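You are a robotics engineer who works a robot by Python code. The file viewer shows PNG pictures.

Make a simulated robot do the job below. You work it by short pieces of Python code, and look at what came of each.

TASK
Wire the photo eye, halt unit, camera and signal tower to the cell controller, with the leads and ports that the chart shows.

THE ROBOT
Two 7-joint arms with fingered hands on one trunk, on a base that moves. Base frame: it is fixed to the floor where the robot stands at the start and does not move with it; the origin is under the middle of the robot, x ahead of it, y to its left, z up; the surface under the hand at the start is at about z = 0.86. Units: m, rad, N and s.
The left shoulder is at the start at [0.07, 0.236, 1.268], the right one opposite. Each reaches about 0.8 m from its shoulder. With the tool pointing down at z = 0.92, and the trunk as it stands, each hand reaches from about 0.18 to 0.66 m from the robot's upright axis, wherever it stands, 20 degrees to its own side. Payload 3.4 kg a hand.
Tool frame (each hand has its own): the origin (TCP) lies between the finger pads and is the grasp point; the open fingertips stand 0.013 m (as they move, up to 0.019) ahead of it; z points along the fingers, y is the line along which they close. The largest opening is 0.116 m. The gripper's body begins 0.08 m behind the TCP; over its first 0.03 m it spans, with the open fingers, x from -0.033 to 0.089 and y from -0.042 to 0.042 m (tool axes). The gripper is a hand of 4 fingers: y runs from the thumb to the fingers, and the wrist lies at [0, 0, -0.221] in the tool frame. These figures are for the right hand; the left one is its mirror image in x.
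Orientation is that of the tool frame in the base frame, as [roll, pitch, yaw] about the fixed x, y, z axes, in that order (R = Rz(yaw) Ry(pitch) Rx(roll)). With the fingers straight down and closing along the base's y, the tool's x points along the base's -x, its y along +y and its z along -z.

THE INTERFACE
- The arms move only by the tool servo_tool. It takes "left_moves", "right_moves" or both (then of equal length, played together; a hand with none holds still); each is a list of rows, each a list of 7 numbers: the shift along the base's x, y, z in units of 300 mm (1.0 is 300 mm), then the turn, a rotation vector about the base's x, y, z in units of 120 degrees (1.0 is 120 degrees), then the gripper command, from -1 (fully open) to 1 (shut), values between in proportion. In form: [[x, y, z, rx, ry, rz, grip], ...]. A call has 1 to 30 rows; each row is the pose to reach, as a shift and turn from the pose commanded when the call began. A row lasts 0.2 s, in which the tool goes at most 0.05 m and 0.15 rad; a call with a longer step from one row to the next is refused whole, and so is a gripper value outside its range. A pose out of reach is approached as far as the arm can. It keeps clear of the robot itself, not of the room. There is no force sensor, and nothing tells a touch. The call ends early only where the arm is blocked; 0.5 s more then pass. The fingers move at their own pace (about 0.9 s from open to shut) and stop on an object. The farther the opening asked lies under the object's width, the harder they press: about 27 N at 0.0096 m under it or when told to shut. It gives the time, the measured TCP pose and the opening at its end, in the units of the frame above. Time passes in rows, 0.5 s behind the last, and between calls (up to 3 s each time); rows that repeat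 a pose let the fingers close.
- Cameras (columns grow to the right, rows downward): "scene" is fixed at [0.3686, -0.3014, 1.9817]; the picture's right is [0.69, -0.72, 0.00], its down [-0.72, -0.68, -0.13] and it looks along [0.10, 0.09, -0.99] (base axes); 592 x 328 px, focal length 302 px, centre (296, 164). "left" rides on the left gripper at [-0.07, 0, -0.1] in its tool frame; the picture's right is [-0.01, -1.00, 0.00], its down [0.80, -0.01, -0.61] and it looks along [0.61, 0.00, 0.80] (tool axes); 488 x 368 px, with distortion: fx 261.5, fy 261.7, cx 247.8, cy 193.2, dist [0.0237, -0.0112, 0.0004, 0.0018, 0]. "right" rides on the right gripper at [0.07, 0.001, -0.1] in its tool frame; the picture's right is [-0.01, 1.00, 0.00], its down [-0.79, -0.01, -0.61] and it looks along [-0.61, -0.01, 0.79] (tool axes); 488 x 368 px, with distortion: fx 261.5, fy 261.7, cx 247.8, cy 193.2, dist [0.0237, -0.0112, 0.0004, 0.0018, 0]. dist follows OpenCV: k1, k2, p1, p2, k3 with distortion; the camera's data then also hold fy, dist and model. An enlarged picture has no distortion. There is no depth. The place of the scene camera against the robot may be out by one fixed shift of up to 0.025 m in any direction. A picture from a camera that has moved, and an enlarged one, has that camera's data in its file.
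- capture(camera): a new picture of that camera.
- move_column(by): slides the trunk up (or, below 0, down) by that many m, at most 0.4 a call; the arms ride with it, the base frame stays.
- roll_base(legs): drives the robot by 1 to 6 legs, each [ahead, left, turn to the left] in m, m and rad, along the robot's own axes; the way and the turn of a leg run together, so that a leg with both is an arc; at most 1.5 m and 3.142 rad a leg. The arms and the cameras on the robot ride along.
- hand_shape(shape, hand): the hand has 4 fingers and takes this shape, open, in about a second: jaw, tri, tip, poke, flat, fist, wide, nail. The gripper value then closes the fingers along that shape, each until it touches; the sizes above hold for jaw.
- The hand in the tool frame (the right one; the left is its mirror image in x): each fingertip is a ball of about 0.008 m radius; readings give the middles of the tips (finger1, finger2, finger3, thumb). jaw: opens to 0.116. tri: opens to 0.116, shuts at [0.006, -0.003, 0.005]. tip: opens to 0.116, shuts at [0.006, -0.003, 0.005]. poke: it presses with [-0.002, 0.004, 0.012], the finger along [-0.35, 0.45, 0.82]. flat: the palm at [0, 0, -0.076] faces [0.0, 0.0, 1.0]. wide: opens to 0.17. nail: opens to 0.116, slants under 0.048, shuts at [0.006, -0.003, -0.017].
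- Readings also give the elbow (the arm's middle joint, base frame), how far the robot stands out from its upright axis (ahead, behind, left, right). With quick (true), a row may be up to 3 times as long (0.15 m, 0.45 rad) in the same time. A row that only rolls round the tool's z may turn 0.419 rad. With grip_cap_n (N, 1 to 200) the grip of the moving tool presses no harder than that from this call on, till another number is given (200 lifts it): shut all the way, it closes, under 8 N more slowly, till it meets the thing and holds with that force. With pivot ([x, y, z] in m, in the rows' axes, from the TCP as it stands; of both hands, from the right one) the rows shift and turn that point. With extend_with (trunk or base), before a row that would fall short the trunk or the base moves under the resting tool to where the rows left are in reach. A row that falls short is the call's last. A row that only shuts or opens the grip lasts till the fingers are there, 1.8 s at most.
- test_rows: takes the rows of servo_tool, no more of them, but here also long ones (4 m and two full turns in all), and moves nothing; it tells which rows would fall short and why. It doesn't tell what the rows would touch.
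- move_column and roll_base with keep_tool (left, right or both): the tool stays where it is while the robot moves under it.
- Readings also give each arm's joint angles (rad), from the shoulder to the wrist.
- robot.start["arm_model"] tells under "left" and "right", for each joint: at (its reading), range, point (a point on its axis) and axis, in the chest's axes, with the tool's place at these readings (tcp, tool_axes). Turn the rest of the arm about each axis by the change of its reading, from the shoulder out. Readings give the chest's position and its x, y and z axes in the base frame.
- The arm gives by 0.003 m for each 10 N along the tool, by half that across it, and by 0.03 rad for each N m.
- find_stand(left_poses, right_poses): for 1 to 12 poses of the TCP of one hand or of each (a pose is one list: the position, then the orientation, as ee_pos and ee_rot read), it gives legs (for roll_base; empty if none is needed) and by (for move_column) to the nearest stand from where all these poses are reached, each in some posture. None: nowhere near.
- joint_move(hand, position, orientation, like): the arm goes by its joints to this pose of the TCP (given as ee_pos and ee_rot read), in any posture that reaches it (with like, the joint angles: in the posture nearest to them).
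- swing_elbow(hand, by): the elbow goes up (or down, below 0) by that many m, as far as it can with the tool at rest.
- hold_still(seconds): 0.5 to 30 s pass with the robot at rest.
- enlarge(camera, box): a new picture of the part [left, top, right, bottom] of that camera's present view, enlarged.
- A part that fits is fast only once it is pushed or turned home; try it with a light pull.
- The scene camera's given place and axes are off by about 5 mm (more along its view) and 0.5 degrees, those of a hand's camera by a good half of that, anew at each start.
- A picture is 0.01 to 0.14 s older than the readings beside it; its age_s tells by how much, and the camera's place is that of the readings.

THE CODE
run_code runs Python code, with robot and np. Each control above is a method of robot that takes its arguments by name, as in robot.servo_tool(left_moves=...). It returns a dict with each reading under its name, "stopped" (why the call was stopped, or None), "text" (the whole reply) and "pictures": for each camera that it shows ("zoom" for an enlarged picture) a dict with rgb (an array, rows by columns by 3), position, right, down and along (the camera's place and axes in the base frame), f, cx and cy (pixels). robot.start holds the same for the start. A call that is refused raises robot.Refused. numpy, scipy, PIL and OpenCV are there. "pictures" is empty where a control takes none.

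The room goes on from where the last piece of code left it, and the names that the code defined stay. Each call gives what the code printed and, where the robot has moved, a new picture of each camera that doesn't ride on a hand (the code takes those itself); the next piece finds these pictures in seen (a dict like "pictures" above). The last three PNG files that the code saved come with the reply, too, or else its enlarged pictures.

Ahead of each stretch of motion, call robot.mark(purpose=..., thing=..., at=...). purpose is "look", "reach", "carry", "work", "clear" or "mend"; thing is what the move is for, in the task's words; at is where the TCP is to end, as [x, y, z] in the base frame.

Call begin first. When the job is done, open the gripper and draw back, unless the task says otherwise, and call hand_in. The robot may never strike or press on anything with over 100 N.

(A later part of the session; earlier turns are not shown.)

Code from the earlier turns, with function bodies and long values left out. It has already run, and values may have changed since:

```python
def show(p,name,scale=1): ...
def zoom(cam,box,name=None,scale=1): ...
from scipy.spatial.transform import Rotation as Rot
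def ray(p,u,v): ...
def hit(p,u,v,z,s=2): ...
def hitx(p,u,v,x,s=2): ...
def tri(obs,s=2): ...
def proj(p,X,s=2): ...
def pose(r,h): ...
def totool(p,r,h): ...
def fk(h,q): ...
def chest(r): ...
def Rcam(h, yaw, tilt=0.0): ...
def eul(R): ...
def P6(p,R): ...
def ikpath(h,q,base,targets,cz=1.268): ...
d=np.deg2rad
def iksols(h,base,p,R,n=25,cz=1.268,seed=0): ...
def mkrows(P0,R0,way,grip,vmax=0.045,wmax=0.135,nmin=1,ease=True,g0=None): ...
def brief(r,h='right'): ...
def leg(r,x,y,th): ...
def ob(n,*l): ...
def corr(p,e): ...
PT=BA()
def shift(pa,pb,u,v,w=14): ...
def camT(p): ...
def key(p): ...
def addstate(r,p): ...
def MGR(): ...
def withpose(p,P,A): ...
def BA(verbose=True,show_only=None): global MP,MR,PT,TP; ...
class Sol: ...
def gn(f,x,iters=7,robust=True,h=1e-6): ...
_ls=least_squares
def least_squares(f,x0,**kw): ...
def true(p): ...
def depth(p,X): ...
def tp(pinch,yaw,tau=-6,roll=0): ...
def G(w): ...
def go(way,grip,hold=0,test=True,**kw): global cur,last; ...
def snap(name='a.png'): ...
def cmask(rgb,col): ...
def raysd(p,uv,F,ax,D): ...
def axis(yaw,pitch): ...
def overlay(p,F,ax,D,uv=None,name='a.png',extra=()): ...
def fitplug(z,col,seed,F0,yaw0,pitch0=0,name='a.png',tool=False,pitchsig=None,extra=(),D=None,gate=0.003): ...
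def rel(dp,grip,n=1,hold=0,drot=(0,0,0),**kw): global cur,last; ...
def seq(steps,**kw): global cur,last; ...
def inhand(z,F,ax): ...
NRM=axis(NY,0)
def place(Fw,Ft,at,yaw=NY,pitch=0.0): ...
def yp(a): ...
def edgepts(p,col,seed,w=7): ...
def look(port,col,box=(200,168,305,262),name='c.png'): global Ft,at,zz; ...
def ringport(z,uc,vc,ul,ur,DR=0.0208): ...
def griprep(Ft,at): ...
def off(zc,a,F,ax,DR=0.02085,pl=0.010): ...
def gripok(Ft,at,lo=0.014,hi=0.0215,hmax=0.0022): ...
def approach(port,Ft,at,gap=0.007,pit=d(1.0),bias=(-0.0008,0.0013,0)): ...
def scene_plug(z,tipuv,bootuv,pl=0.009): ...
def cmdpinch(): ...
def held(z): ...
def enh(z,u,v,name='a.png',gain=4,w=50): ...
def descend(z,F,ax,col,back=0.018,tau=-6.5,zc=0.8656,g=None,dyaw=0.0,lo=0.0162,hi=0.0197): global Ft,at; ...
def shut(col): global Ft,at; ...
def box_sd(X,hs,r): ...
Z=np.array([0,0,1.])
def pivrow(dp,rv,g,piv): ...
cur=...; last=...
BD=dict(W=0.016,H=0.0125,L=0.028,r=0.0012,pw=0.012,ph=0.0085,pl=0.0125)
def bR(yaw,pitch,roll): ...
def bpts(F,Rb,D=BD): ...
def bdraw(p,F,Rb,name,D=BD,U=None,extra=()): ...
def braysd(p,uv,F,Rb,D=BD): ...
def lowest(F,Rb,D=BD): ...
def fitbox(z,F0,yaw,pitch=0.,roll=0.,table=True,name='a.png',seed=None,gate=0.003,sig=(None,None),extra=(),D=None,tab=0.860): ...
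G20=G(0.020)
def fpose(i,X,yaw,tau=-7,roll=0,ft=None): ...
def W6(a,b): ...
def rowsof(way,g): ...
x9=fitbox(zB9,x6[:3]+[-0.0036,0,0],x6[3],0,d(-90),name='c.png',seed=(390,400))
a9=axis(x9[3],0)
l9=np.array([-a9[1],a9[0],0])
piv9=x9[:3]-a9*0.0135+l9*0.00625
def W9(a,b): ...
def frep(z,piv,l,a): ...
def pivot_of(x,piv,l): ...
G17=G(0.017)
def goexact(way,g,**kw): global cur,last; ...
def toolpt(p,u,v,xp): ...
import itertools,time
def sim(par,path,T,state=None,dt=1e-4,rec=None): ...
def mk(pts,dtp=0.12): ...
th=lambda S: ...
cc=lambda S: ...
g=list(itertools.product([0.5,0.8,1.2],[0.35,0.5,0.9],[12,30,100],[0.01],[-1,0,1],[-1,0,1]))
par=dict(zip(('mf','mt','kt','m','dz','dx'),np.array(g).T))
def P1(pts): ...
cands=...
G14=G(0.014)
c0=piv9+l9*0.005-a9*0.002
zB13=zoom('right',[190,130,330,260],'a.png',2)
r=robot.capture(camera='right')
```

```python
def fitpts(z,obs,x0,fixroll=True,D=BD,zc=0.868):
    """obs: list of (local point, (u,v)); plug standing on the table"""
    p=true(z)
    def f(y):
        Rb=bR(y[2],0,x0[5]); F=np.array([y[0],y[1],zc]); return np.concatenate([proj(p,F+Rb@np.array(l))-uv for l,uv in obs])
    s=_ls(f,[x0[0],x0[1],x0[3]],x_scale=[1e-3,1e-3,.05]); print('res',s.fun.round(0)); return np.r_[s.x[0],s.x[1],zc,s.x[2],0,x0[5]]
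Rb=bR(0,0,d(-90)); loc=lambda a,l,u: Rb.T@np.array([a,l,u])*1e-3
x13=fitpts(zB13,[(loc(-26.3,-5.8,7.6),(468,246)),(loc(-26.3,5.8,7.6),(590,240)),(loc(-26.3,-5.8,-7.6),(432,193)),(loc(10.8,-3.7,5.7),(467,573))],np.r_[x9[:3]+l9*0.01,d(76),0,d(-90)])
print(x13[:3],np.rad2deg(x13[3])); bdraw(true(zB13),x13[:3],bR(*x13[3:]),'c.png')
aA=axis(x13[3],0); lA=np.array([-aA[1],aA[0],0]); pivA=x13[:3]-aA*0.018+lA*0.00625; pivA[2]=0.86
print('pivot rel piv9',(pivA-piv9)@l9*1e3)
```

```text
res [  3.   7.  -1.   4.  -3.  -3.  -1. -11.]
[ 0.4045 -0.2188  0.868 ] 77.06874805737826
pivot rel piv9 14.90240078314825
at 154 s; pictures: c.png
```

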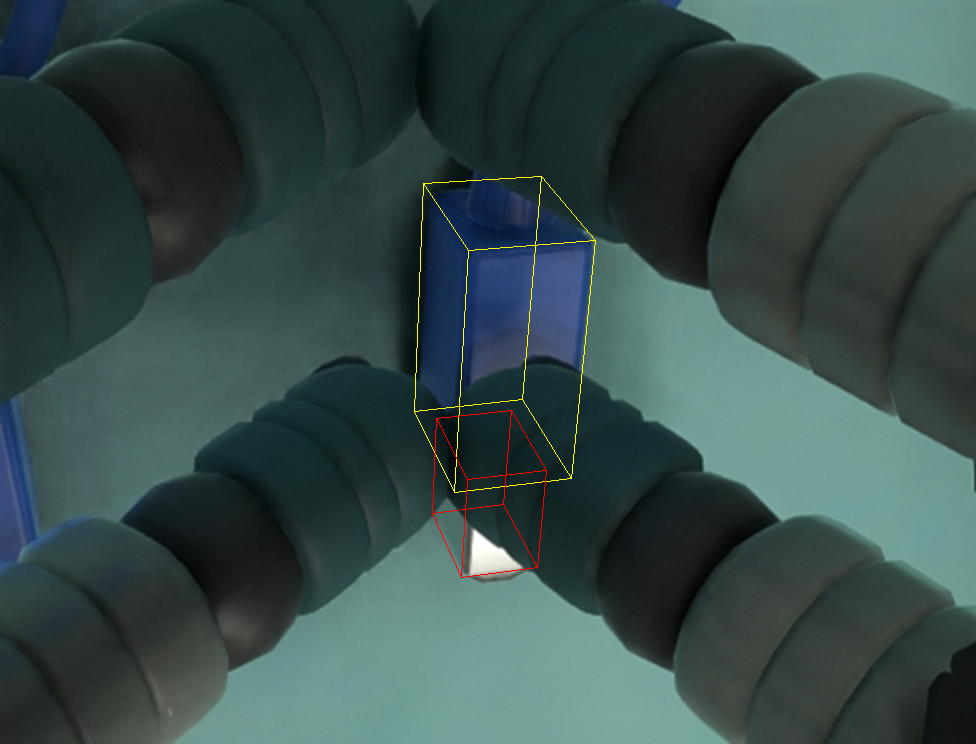

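```python
def WA(a,b): return pivA+lA*a*1e-3+Z*b*1e-3
ywA=np.rad2deg(x13[3])+0.4; ftA=[-0.019,0.0163,0.0045]
goexact([fpose(1,WA(-1.5,29),ywA,tau=-7.5,roll=17,ft=ftA),fpose(1,WA(-1.2,26.5),ywA,tau=-7.5,roll=19,ft=ftA)],G17)
pp=snap(None); zB14=zoom('right',[190,130,330,260],'a.png',2); pp=snap('b.png')
frep(zB14,pivA,lA,aA)
```

```text
t 155.3 stopped None pos [0.41, -0.2565, 0.8875] rot [2.811, -0.125, -1.75] w 0.0187 q [1.084, 1.894, -1.82, 2.194, -1.702, 1.218, 0.845] elbow [0.2941, -0.3844, 1.2921]
est [ 0.41   -0.2564  0.8876] rot err [-0.0026 -0.0032 -0.0035] pinch [ 0.4117 -0.2382  0.8806]
est [ 0.41   -0.2564  0.8876] rot err [-0.0026 -0.0032 -0.0035] pinch [ 0.4117 -0.2382  0.8806]
finger2 rel pivot -1.5 z 26.9 along 0.7
finger3 rel pivot -33.8 z 16.6 along 0.6
[[0.0188, 0.0168, 0.005], [-0.0189, 0.0173, 0.0042], [-0.0186, -0.0166, 0.0036], [0.0185, -0.0172, 0.0042]] cmd-est [-1.1789 -0.491   0.1242]
at 155 s; pictures: scene, a.png, b.png
```

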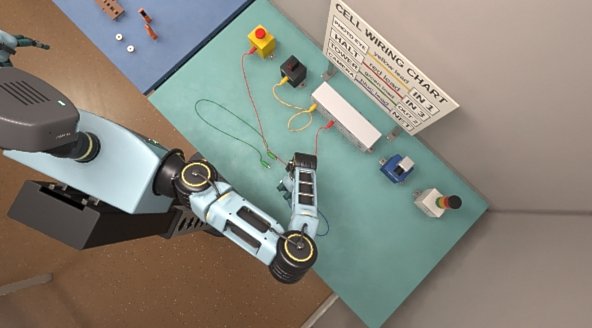

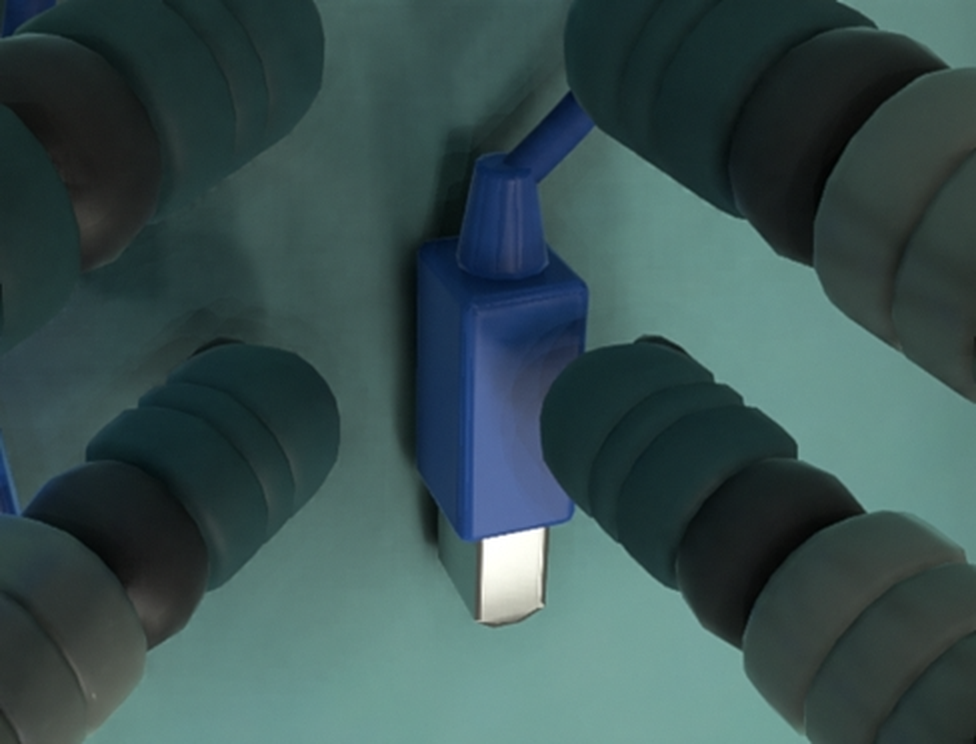

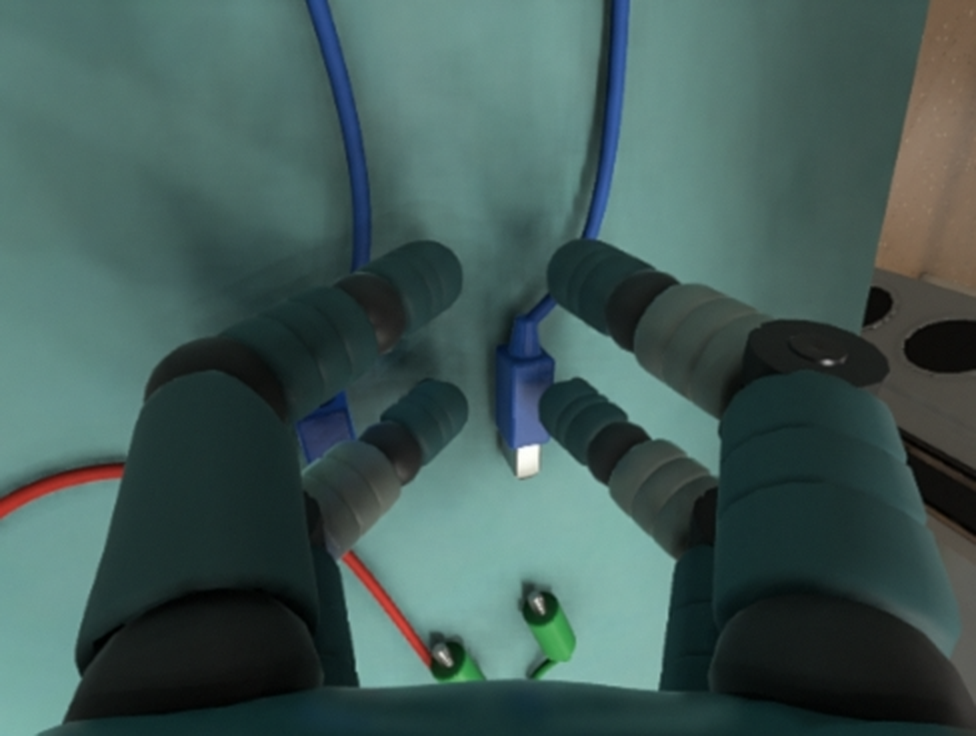

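```python
x14=fitbox(zB14,x13[:3],x13[3],0,d(-90),name='c.png',seed=(500,400),sig=(None,0.005))
aA=axis(x14[3],0); lA=np.array([-aA[1],aA[0],0]); pivA=x14[:3]-aA*0.018+lA*0.00625; pivA[2]=0.86
frep(zB14,pivA,lA,aA)
```

```text
front [ 0.4061 -0.2191  0.868 ] yaw 75.8 pitch 0.0 roll -90.0 res 0.43 253 354
finger2 rel pivot -0.3 z 26.9 along 0.4
finger3 rel pivot -32.6 z 16.6 along 1.0
[[0.0188, 0.0168, 0.005], [-0.0189, 0.0173, 0.0042], [-0.0186, -0.0166, 0.0036], [0.0185, -0.0172, 0.0042]] cmd-est [-1.1789 -0.491   0.1242]
at 155 s; pictures: c.png
```

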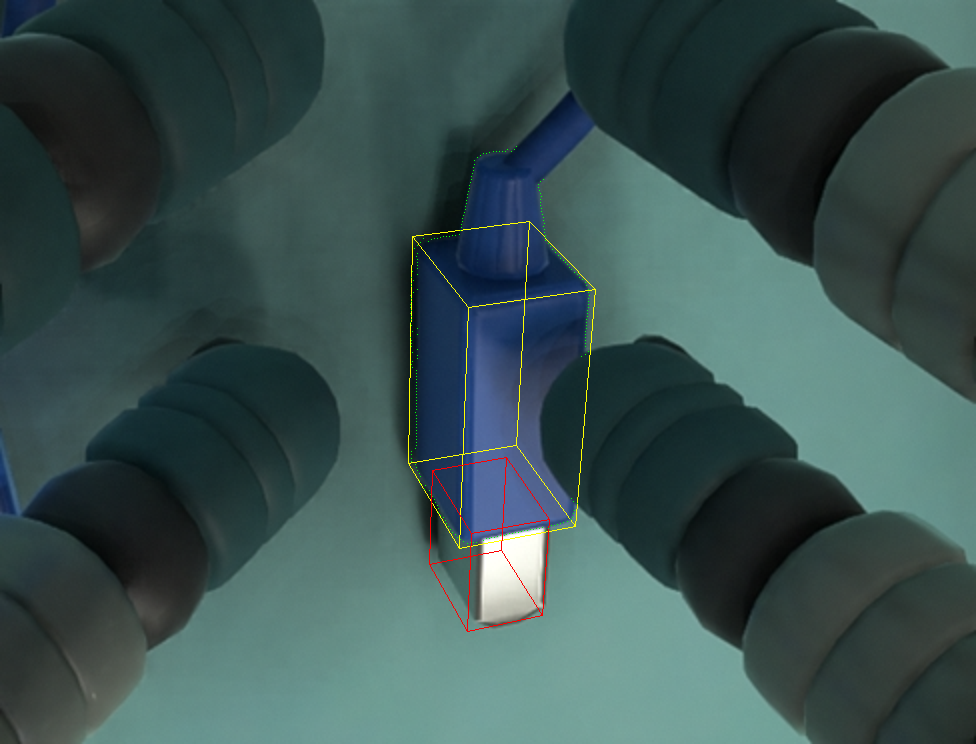

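```python
ftA=[-0.019,0.017,0.004]; ywA=77.0
def tumble(pts,sp=33.9): return [fpose(1,WA(a,b),ywA,tau=-7.5,roll=np.rad2deg(np.arcsin((b-bz)/sp)),ft=ftA) for a,b,bz in pts]
goexact(tumble([(-0.4,21.6,11),(4.8,21.3,9.5),(10.8,19.8,8.2)]),G17)
pp=snap(None); zB15=zoom('right',[190,130,330,260],'a.png',2); pp=snap(None)
frep(zB15,pivA,lA,aA)
```

```text
t 156.3 stopped None pos [0.3995, -0.2541, 0.8813] rot [2.793, -0.12, -1.761] w 0.0187 q [1.065, 1.887, -1.843, 2.194, -1.703, 1.189, 0.857] elbow [0.2997, -0.3826, 1.2875]
est [ 0.399  -0.2535  0.8809] rot err [ 0.0022 -0.0041 -0.008 ] pinch [ 0.4008 -0.2352  0.8739]
est [ 0.399  -0.2535  0.8809] rot err [ 0.0022 -0.0041 -0.008 ] pinch [ 0.4008 -0.2352  0.8739]
finger2 rel pivot 11.4 z 20.0 along 1.3
finger3 rel pivot -20.3 z 9.0 along 1.0
[[0.0188, 0.0168, 0.005], [-0.0195, 0.0176, 0.0048], [-0.0187, -0.016, 0.0045], [0.0185, -0.0172, 0.0042]] cmd-est [-0.2591 -0.7028 -0.8399]
at 156 s; pictures: scene, a.png
```

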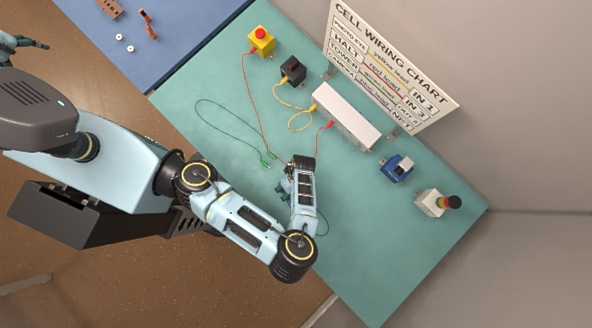

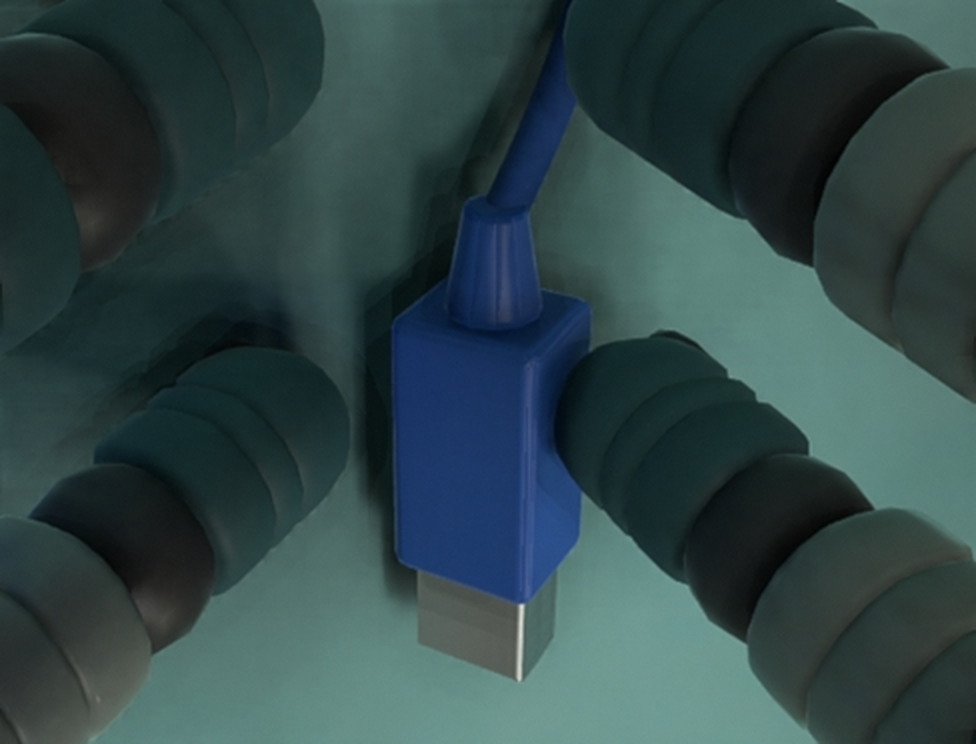

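```python
w=tumble([(12.6,18.8,8.0)])
goexact(w*2,1,grip_cap_n=4)
pp=snap(None); zB16=zoom('right',[190,130,330,260],'a.png',2); pp=snap(None)
try: frep(zB16,pivA,lA,aA)
except KeyError: print('moving',last['right_fingertips'])
```

```text
t 157.5 stopped None pos [0.3972, -0.2534, 0.8794] rot [2.813, -0.123, -1.762] w 0.0023 q [1.058, 1.899, -1.848, 2.215, -1.731, 1.169, 0.876] elbow [0.2901, -0.3841, 1.2917]
est [ 0.3971 -0.2535  0.8789] rot err [ 0.0017  0.0009 -0.0077] pinch [ 0.3991 -0.2352  0.8719]
est [ 0.3972 -0.2535  0.8789] rot err [ 0.0016  0.001  -0.0077] pinch [ 0.3991 -0.2353  0.8719]
finger2 rel pivot 13.2 z 17.7 along 0.8
finger3 rel pivot -14.5 z 8.5 along 1.6
[[0.0187, 0.0068, 0.0052], [-0.0195, 0.0176, 0.0048], [-0.0198, -0.0116, 0.0046], [0.019, -0.006, 0.0046]] cmd-est [-0.1909 -0.2819  0.5615]
at 158 s; pictures: scene, a.png
```

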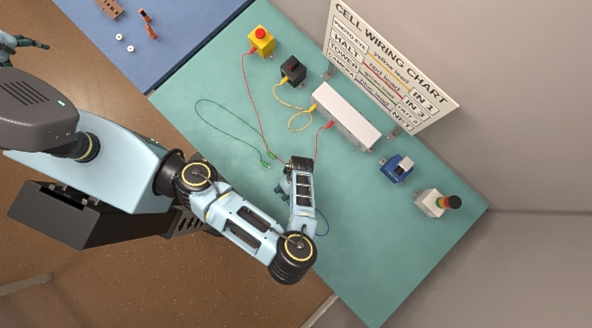

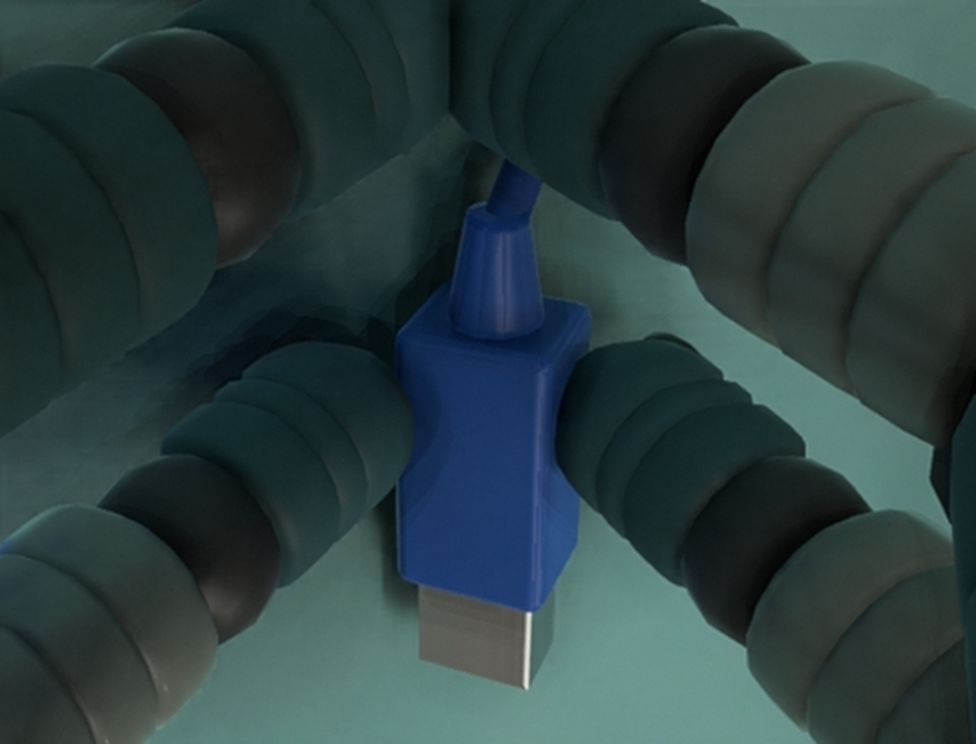

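```python
ftA=[-0.0195,0.0176,0.0048]
goexact(tumble([(15.8,15.8,8.0),(18.6,12.6,7.9),(20.6,9.4,7.6),(21.2,6.9,6.9)],sp=29.2),1)
pp=snap('b.png'); zB17=zoom('right',[190,130,330,260],'a.png',2); pp=snap(None)
try: frep(zB17,pivA,lA,aA)
except KeyError: print('moving',last['right_fingertips'])
```

```text
t 159.0 stopped None pos [0.3878, -0.2537, 0.8748] rot [-3.138, -0.127, -1.806] w 0.0039 q [1.04, 2.072, -2.014, 2.457, -2.279, 0.944, 1.206] elbow [0.2504, -0.3845, 1.3142]
est [ 0.3871 -0.2529  0.8748] rot err [ 0.0038 -0.0042 -0.008 ] pinch [ 0.3914 -0.2352  0.8674]
est [ 0.3871 -0.2529  0.8748] rot err [ 0.0038 -0.0043 -0.008 ] pinch [ 0.3914 -0.2352  0.8674]
finger2 rel pivot 20.1 z 8.5 along -1.6
finger3 rel pivot -6.2 z 8.2 along -0.9
[[0.0186, 0.0072, 0.0039], [-0.0187, 0.0161, 0.0039], [-0.0191, -0.0102, 0.0043], [0.0189, -0.0061, 0.0043]] cmd-est [ 0.887   0.9752 -0.5904]
at 159 s; pictures: scene, b.png, a.png
```

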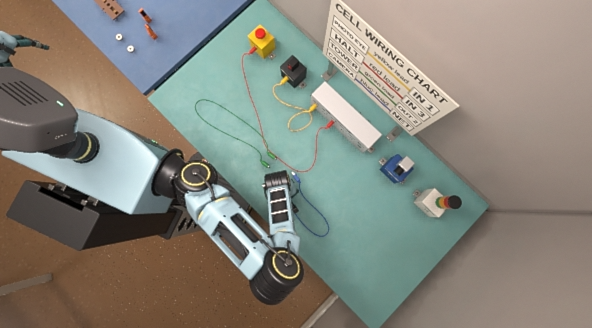

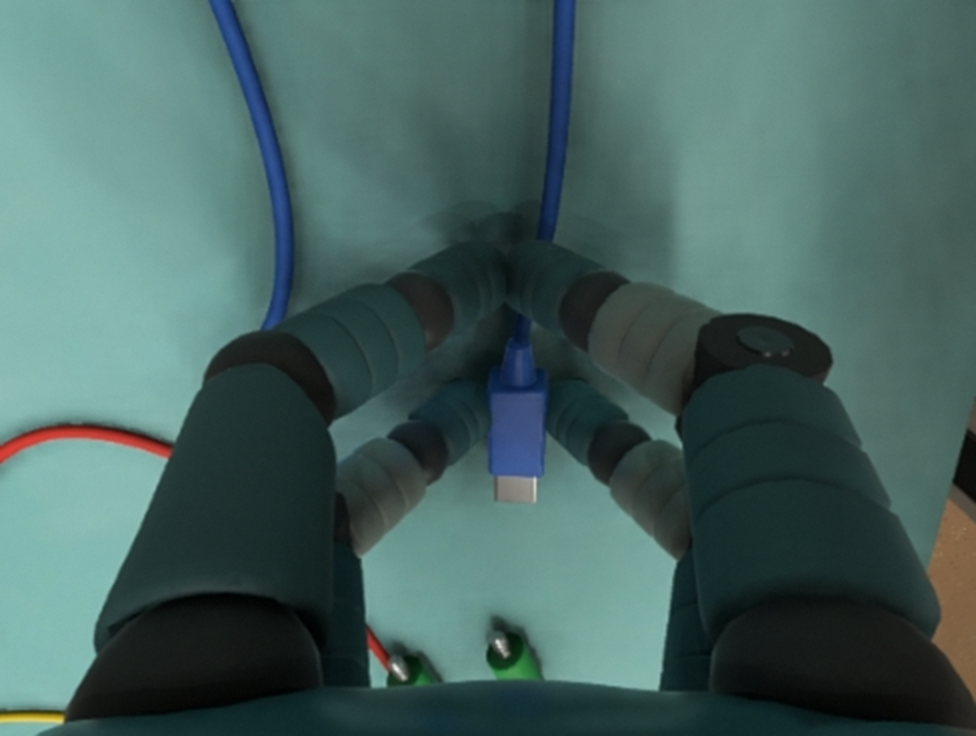

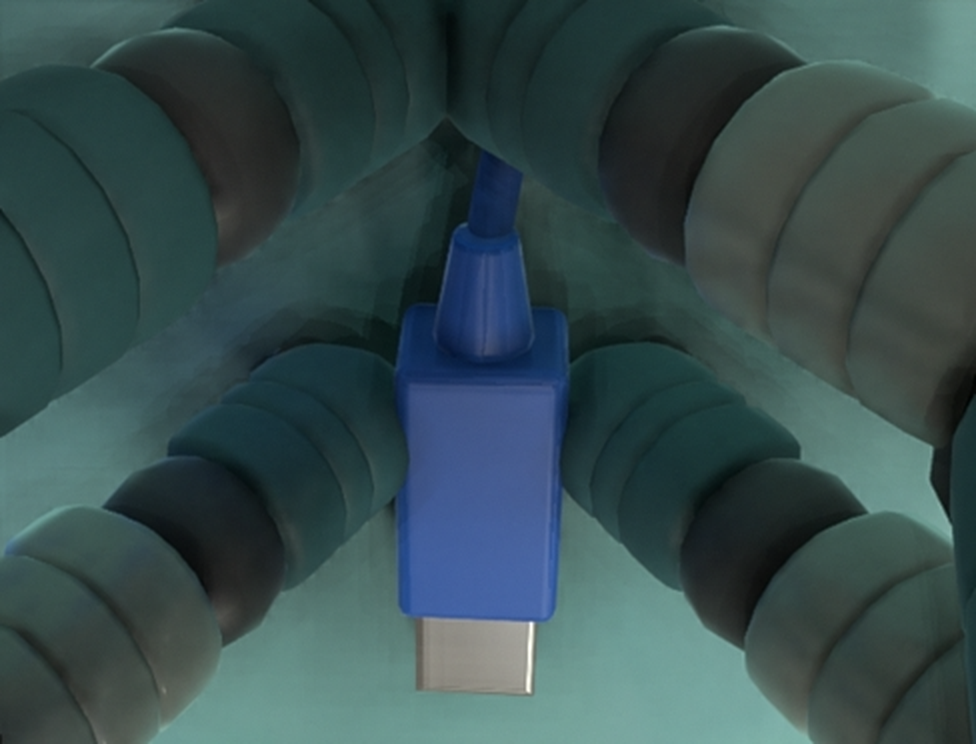

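```python
robot.mark(purpose='reach',thing='blue lead, first plug',at=[float(v) for v in cur[0]])
rel([0,0,0],1,hold=0,grip_cap_n=200)
pp=snap(None); zB18=zoom('right',[205,160,315,260],'a.png',2); pp=snap(None)
print(last['right_fingertips'])
BD['W']=0.0153
x18=fitbox(zB18,pivA+lA*0.007+aA*0.018+Z*0.00625,d(76),0,0,name='c.png',seed=(480,400),table=False,sig=(0.03,0.03))
```

```text
t 160.0 stopped None pos [0.3867, -0.2519, 0.8753] rot [-3.139, -0.124, -1.805] w 0.0046 q [1.04, 2.07, -2.014, 2.457, -2.278, 0.942, 1.206] elbow [0.2465, -0.3842, 1.3137]
est [ 0.3864 -0.2517  0.8749] rot err [ 0.0057 -0.0035 -0.0073] pinch [ 0.3907 -0.234   0.8676]
est [ 0.3864 -0.2517  0.8749] rot err [ 0.0057 -0.0035 -0.0073] pinch [ 0.3907 -0.234   0.8676]
[[0.0186, 0.0046, 0.0032], [-0.0187, 0.0159, 0.0042], [-0.0186, -0.0081, 0.0039], [0.019, -0.0033, 0.0014]]
front [ 0.3915 -0.2155  0.8667] yaw 75.6 pitch 0.6 roll 0.8 res 0.44 344 470
at 160 s; pictures: scene, a.png, c.png
```

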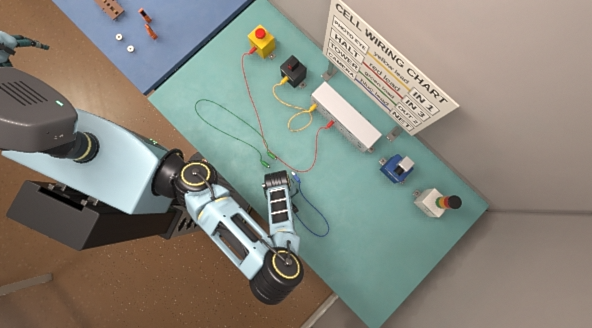

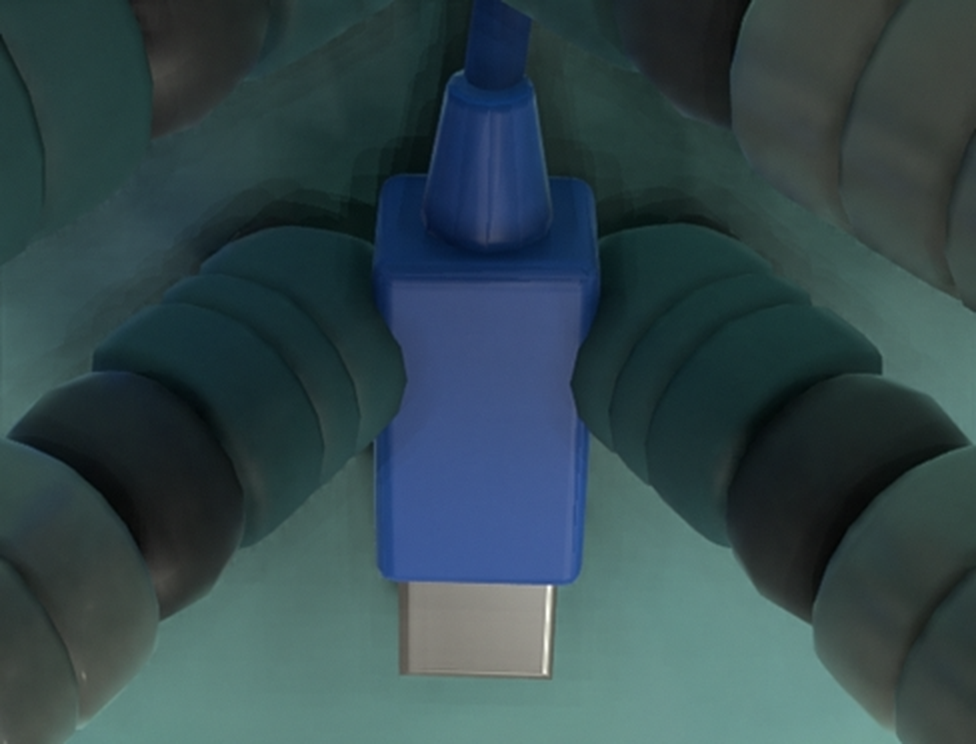

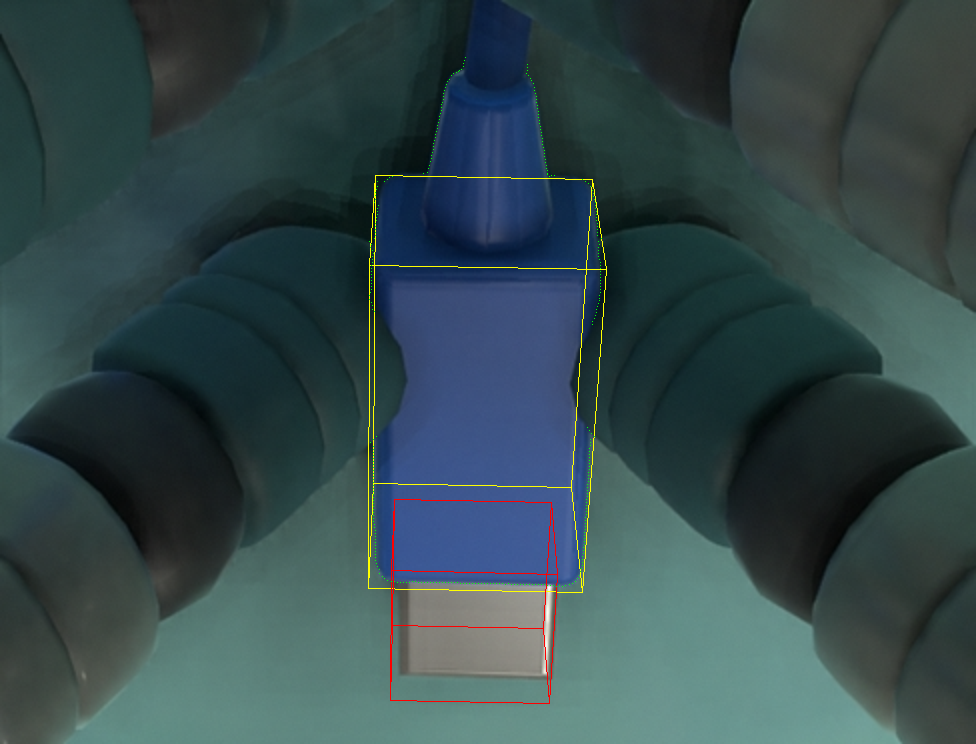

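```python
BD.update(W=0.0150,H=0.0122,pw=0.0113,ph=0.0077,pl=0.011)
x18=fitbox(zB18,x18[:3],x18[3],0,0,name=None,seed=(480,400),table=False,sig=(0.01,0.02))
P,R=TP[key(zB18)]; Ft=R.T@(x18[:3]-P); Rt=R.T@bR(*x18[3:]); at=Rt[:,0]; griprep(Ft,at); print(Ft,at,Rt[:,1])
PLB=0.0123; bias=np.array([-0.0008,0.0013,0.0005])
pre=[place(PT['NET']+bias-NRM*(PLB+0.007+0.025)+Z*0.003,Ft,at,pitch=d(1.2)),place(PT['NET']+bias-NRM*(PLB+0.007),Ft,at,pitch=d(1.2))]
robot.mark(purpose='carry',thing='blue plug to the NET port',at=[float(v) for v in pre[1][0]])
go([tp([0.399,-0.235,0.881],76,-7.5),tp([0.428,-0.243,0.902],72,-7.5),tp([0.53,-0.30,0.922],32,-7)]+pre,1,vmax=0.035)
pp=snap('b.png'); zN1=zoom('right',[205,165,315,275],'a.png',2); pp=snap(None)
```

```text
front [ 0.3912 -0.2157  0.8672] yaw 76.1 pitch 0.0 roll 1.7 res 0.31 347 470
pinch 17.9 mm behind front; axis off: y 3.9, z(beyond tips) 0.4 mm; skew -0.5
[-0.0368  0.0037  0.0032] [-0.9921 -0.0085 -0.125 ] [-0.0044  0.9995 -0.0326]
t 163.4 stopped None pos [0.6373, -0.3297, 0.9106] rot [3.14, -0.104, 3.123] w 0.0045 q [1.21, 1.539, -1.625, 1.398, -1.484, 1.262, 1.778] elbow [0.3812, -0.3565, 1.2485]
13 rows; want [ 0.6371 -0.3291  0.9125]
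est [ 0.6377 -0.3287  0.9106] rot err [ 0.0023  0.0004 -0.0052] pinch [ 0.656  -0.329   0.9036]
est [ 0.6377 -0.3287  0.9106] rot err [ 0.0023  0.0004 -0.0052] pinch [ 0.656  -0.329   0.9036]
at 163 s; pictures: scene, b.png, a.png
```

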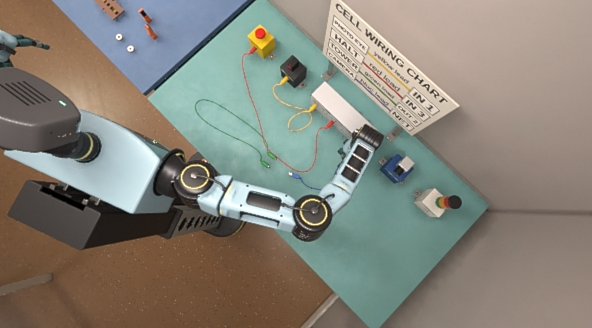

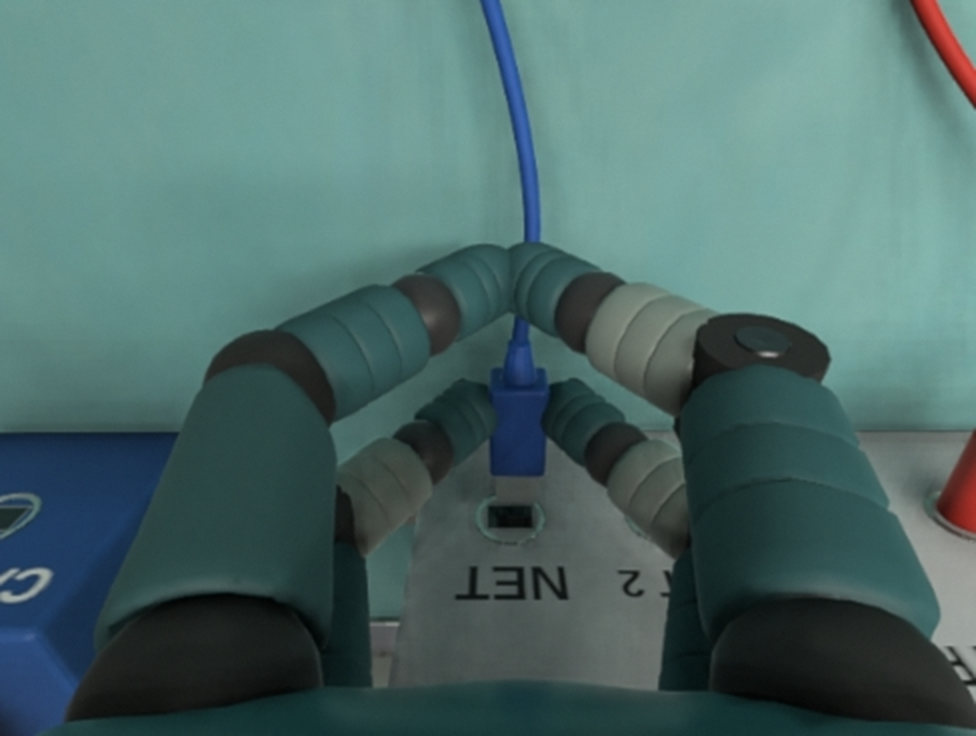

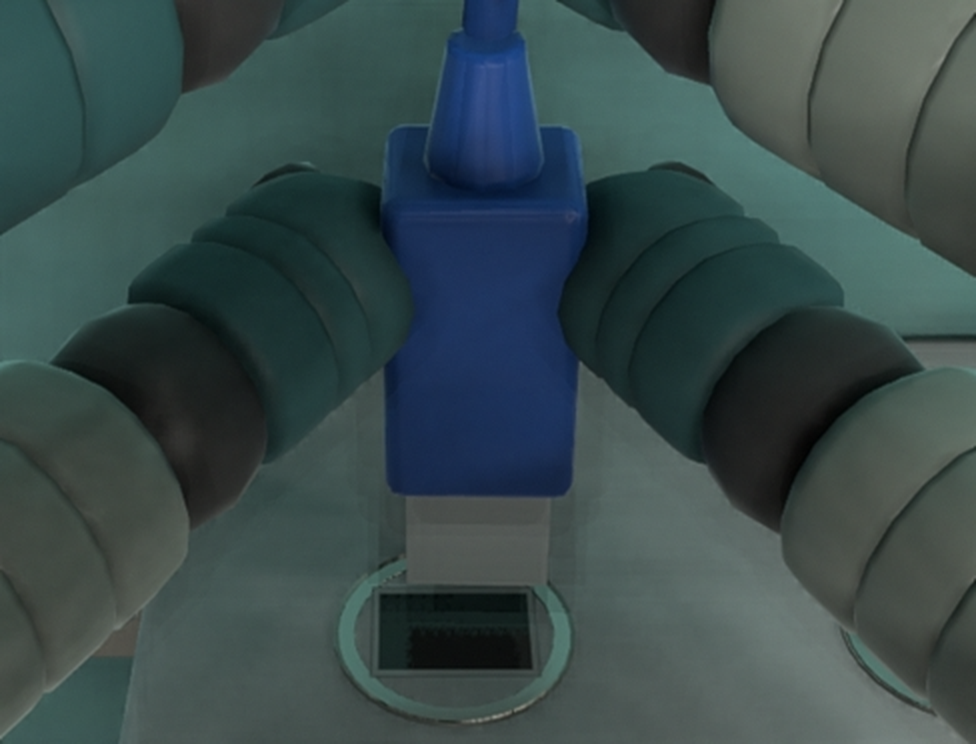

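```python
zc=zoom('right',[225,215,295,285],'b.png',2)
P,R=TP[key(zN1)]; Rw=R@Rt; e=Rot.from_matrix(Rw).as_euler('ZYX')
xN=fitbox(zN1,P+R@Ft,e[0],-e[1],e[2],name='c.png',seed=(480,400),table=False,sig=(0.01,0.02))
print('pred',P+R@Ft,np.rad2deg(e))
def rectport(z,cs,w=0.0126,h=0.0090,X0=None):
    """cs: corners in the picture: top-left, top-right, bottom-left, bottom-right (picture down = up)"""
    p=true(z); lat=np.array([-NRM[1],NRM[0],0])
    def f(y): return np.concatenate([proj(p,y[:3]+lat*sx*y[3]/2+Z*sz*y[4]/2)-np.array(c) for (sx,sz),c in zip(((-1,-1),(1,-1),(-1,1),(1,1)),cs)]+[[(y[0]-X0[0])*1e4]])
    s=_ls(f,np.r_[X0,w,h],x_scale=1e-3); print('port',s.x[:3],'w,h',s.x[3:]*1e3,s.fun.round(1)); return s.x[:3]
XN=rectport(zN1,[(380,594),(528,594),(379,669),(533,669)],X0=PT['NET'])
tip=xN[:3]+axis(xN[3],xN[4])*PLB; v=XN-tip; lat=np.array([-NRM[1],NRM[0],0]); print('gap %.1f lat %.1f up %.1f'%(v@NRM*1e3,v@lat*1e3,v[2]*1e3))
v=off(zN1,(455,637,336,574),xN[:3],axis(xN[3],xN[4]),DR=0.0210,pl=PLB)
```

```text
front [ 0.6737 -0.3255  0.9038] yaw -0.7 pitch 1.2 roll 1.8 res 0.31 313 403
pred [ 0.674  -0.3257  0.9035] [-1.598  -1.1733  1.964 ]
port [ 0.6935 -0.3278  0.9038] w,h [13.1455  8.8986] [ 0.2  0.2 -0.5 -0.1 -0.2  0.1  0.5 -0.1  0. ]
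gap 7.6 lat -2.1 up -0.3
port [ 0.6955 -0.3278  0.9027] port-tip: gap 9.5 lat -2.0 up -1.4
at 163 s; pictures: b.png, c.png
```

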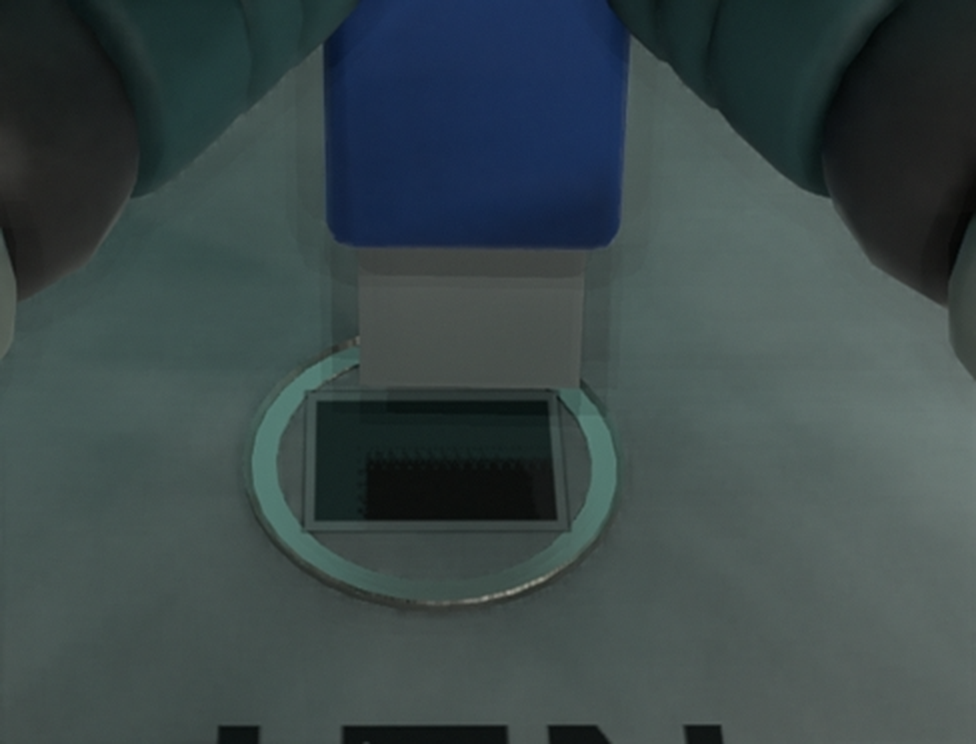

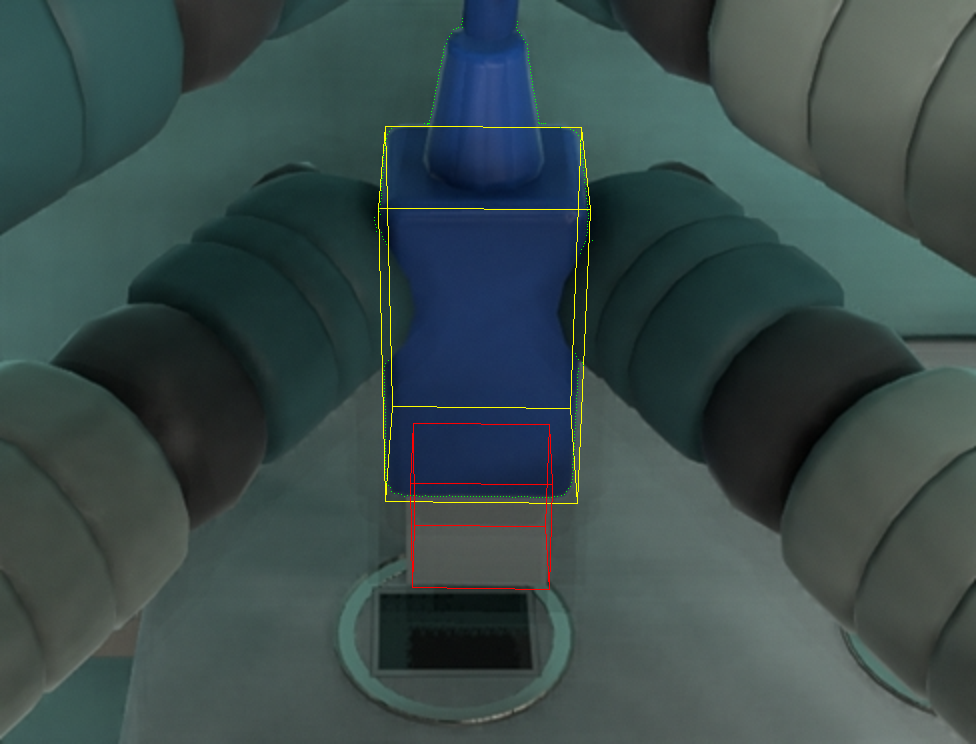

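```python
robot.mark(purpose='work',thing='blue plug into the NET port',at=[0.657,-0.331,0.913])
rel(NRM*0.0035+lat*-0.0019+Z*0.0016,1)
pp=snap(None); zN2=zoom('right',[225,215,295,285],'a.png',2); pp=snap(None)
```

```text
t 164.7 stopped None pos [0.6408, -0.3324, 0.9137] rot [3.14, -0.104, 3.123] w 0.0045 q [1.211, 1.531, -1.62, 1.377, -1.48, 1.269, 1.765] elbow [0.3845, -0.3568, 1.2502]
est [ 0.6416 -0.3326  0.9123] rot err [ 0.001   0.0007 -0.0044] pinch [ 0.66   -0.333   0.9053]
est [ 0.6416 -0.3326  0.9123] rot err [ 0.001   0.0007 -0.0044] pinch [ 0.66   -0.333   0.9053]
at 165 s; pictures: scene, a.png
```

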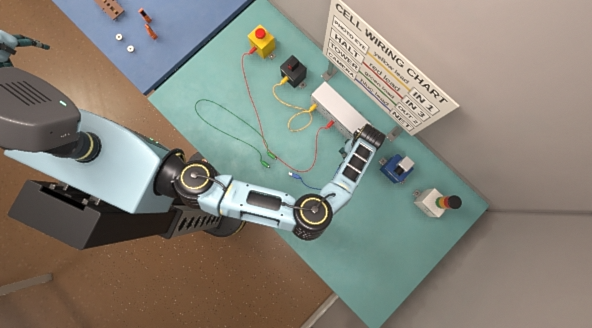

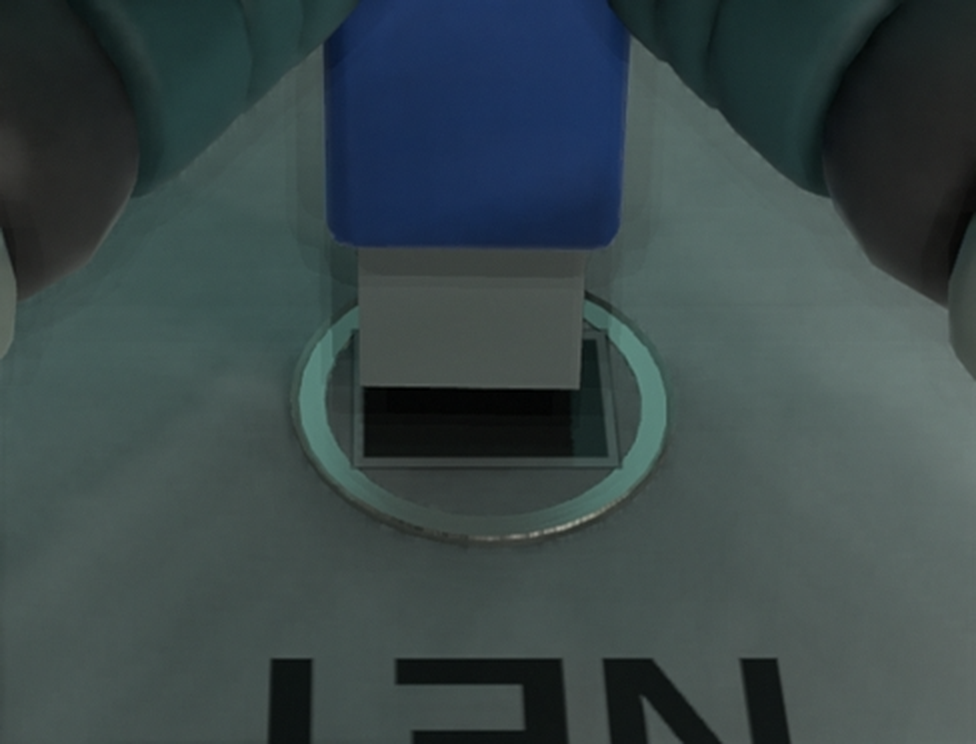

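```python
rel(NRM*0.002+lat*0.0009+Z*0.0005,1)
pp=snap(None); zN3=zoom('right',[225,215,295,285],'a.png',2)
```

```text
t 165.3 stopped None pos [0.6425, -0.3301, 0.9133] rot [3.14, -0.104, 3.123] w 0.0045 q [1.213, 1.525, -1.616, 1.374, -1.482, 1.274, 1.766] elbow [0.3872, -0.3546, 1.2516]
est [ 0.6427 -0.3306  0.9138] rot err [ 0.0013  0.0003 -0.0042] pinch [ 0.6611 -0.331   0.9068]
at 165 s; pictures: scene, a.png
```

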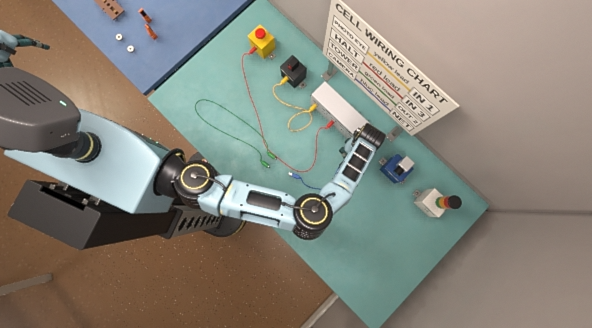

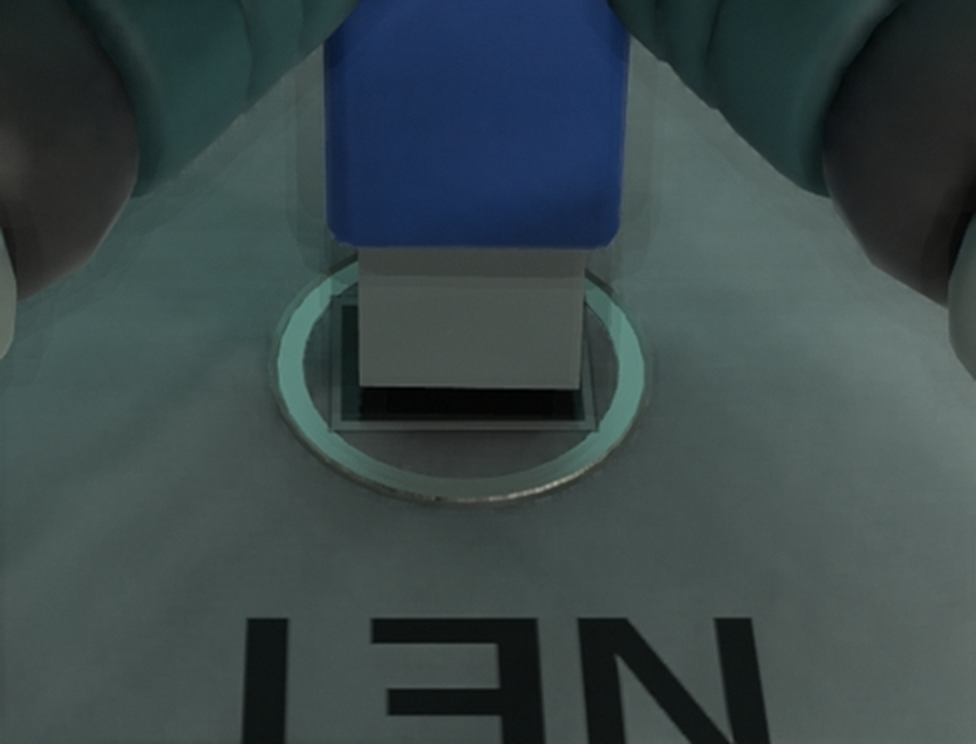

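```python
seq([(NRM*0.0018+lat*-0.0003,1),(NRM*0.004+lat*-0.0003,1)])
pp=snap(None); zN4=zoom('right',[225,215,295,285],'a.png',2)
```

```text
t 166.2 stopped None pos [0.6461, -0.3295, 0.9138] rot [3.14, -0.106, 3.123] w 0.0045 q [1.215, 1.517, -1.613, 1.358, -1.48, 1.281, 1.759] elbow [0.3878, -0.3528, 1.251]
est [ 0.646  -0.3301  0.9137] rot err [ 0.0013  0.0017 -0.0051] pinch [ 0.6644 -0.3304  0.9067]
at 166 s; pictures: scene, a.png
```

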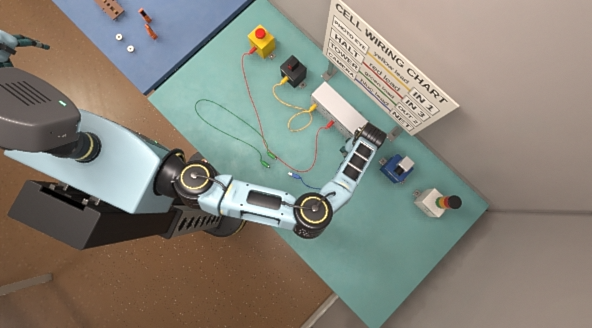

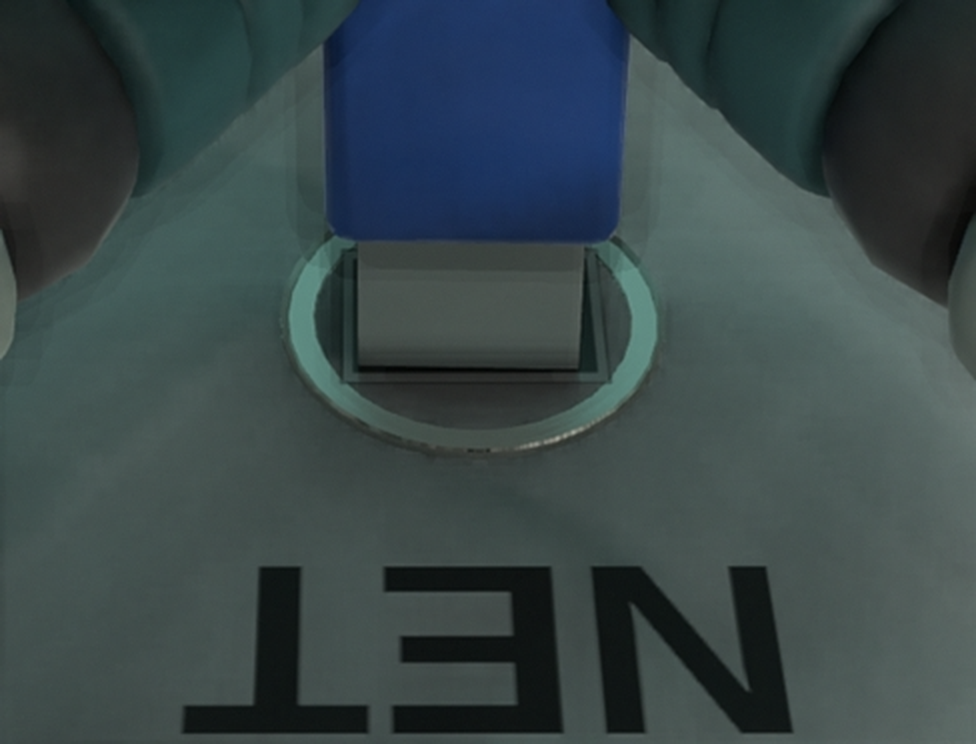

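```python
seq([(NRM*0.0025+lat*0.0001,1),(NRM*0.0055+lat*0.0002-Z*0.0002,1)])
pp=snap(None); zN5=zoom('right',[225,205,295,275],'a.png',2)
print('lag',(cur[0]-np.array(last['right_ee_pos']))*1000)
```

```text
t 167.1 stopped None pos [0.6502, -0.3312, 0.914] rot [3.14, -0.106, 3.123] w 0.0045 q [1.213, 1.496, -1.611, 1.33, -1.477, 1.285, 1.751] elbow [0.3904, -0.3502, 1.2483]
est [ 0.6498 -0.3307  0.9138] rot err [ 0.0019  0.0019 -0.0048] pinch [ 0.6681 -0.331   0.9068]
lag [1.9054 0.6315 0.4114]
at 167 s; pictures: scene, a.png
```

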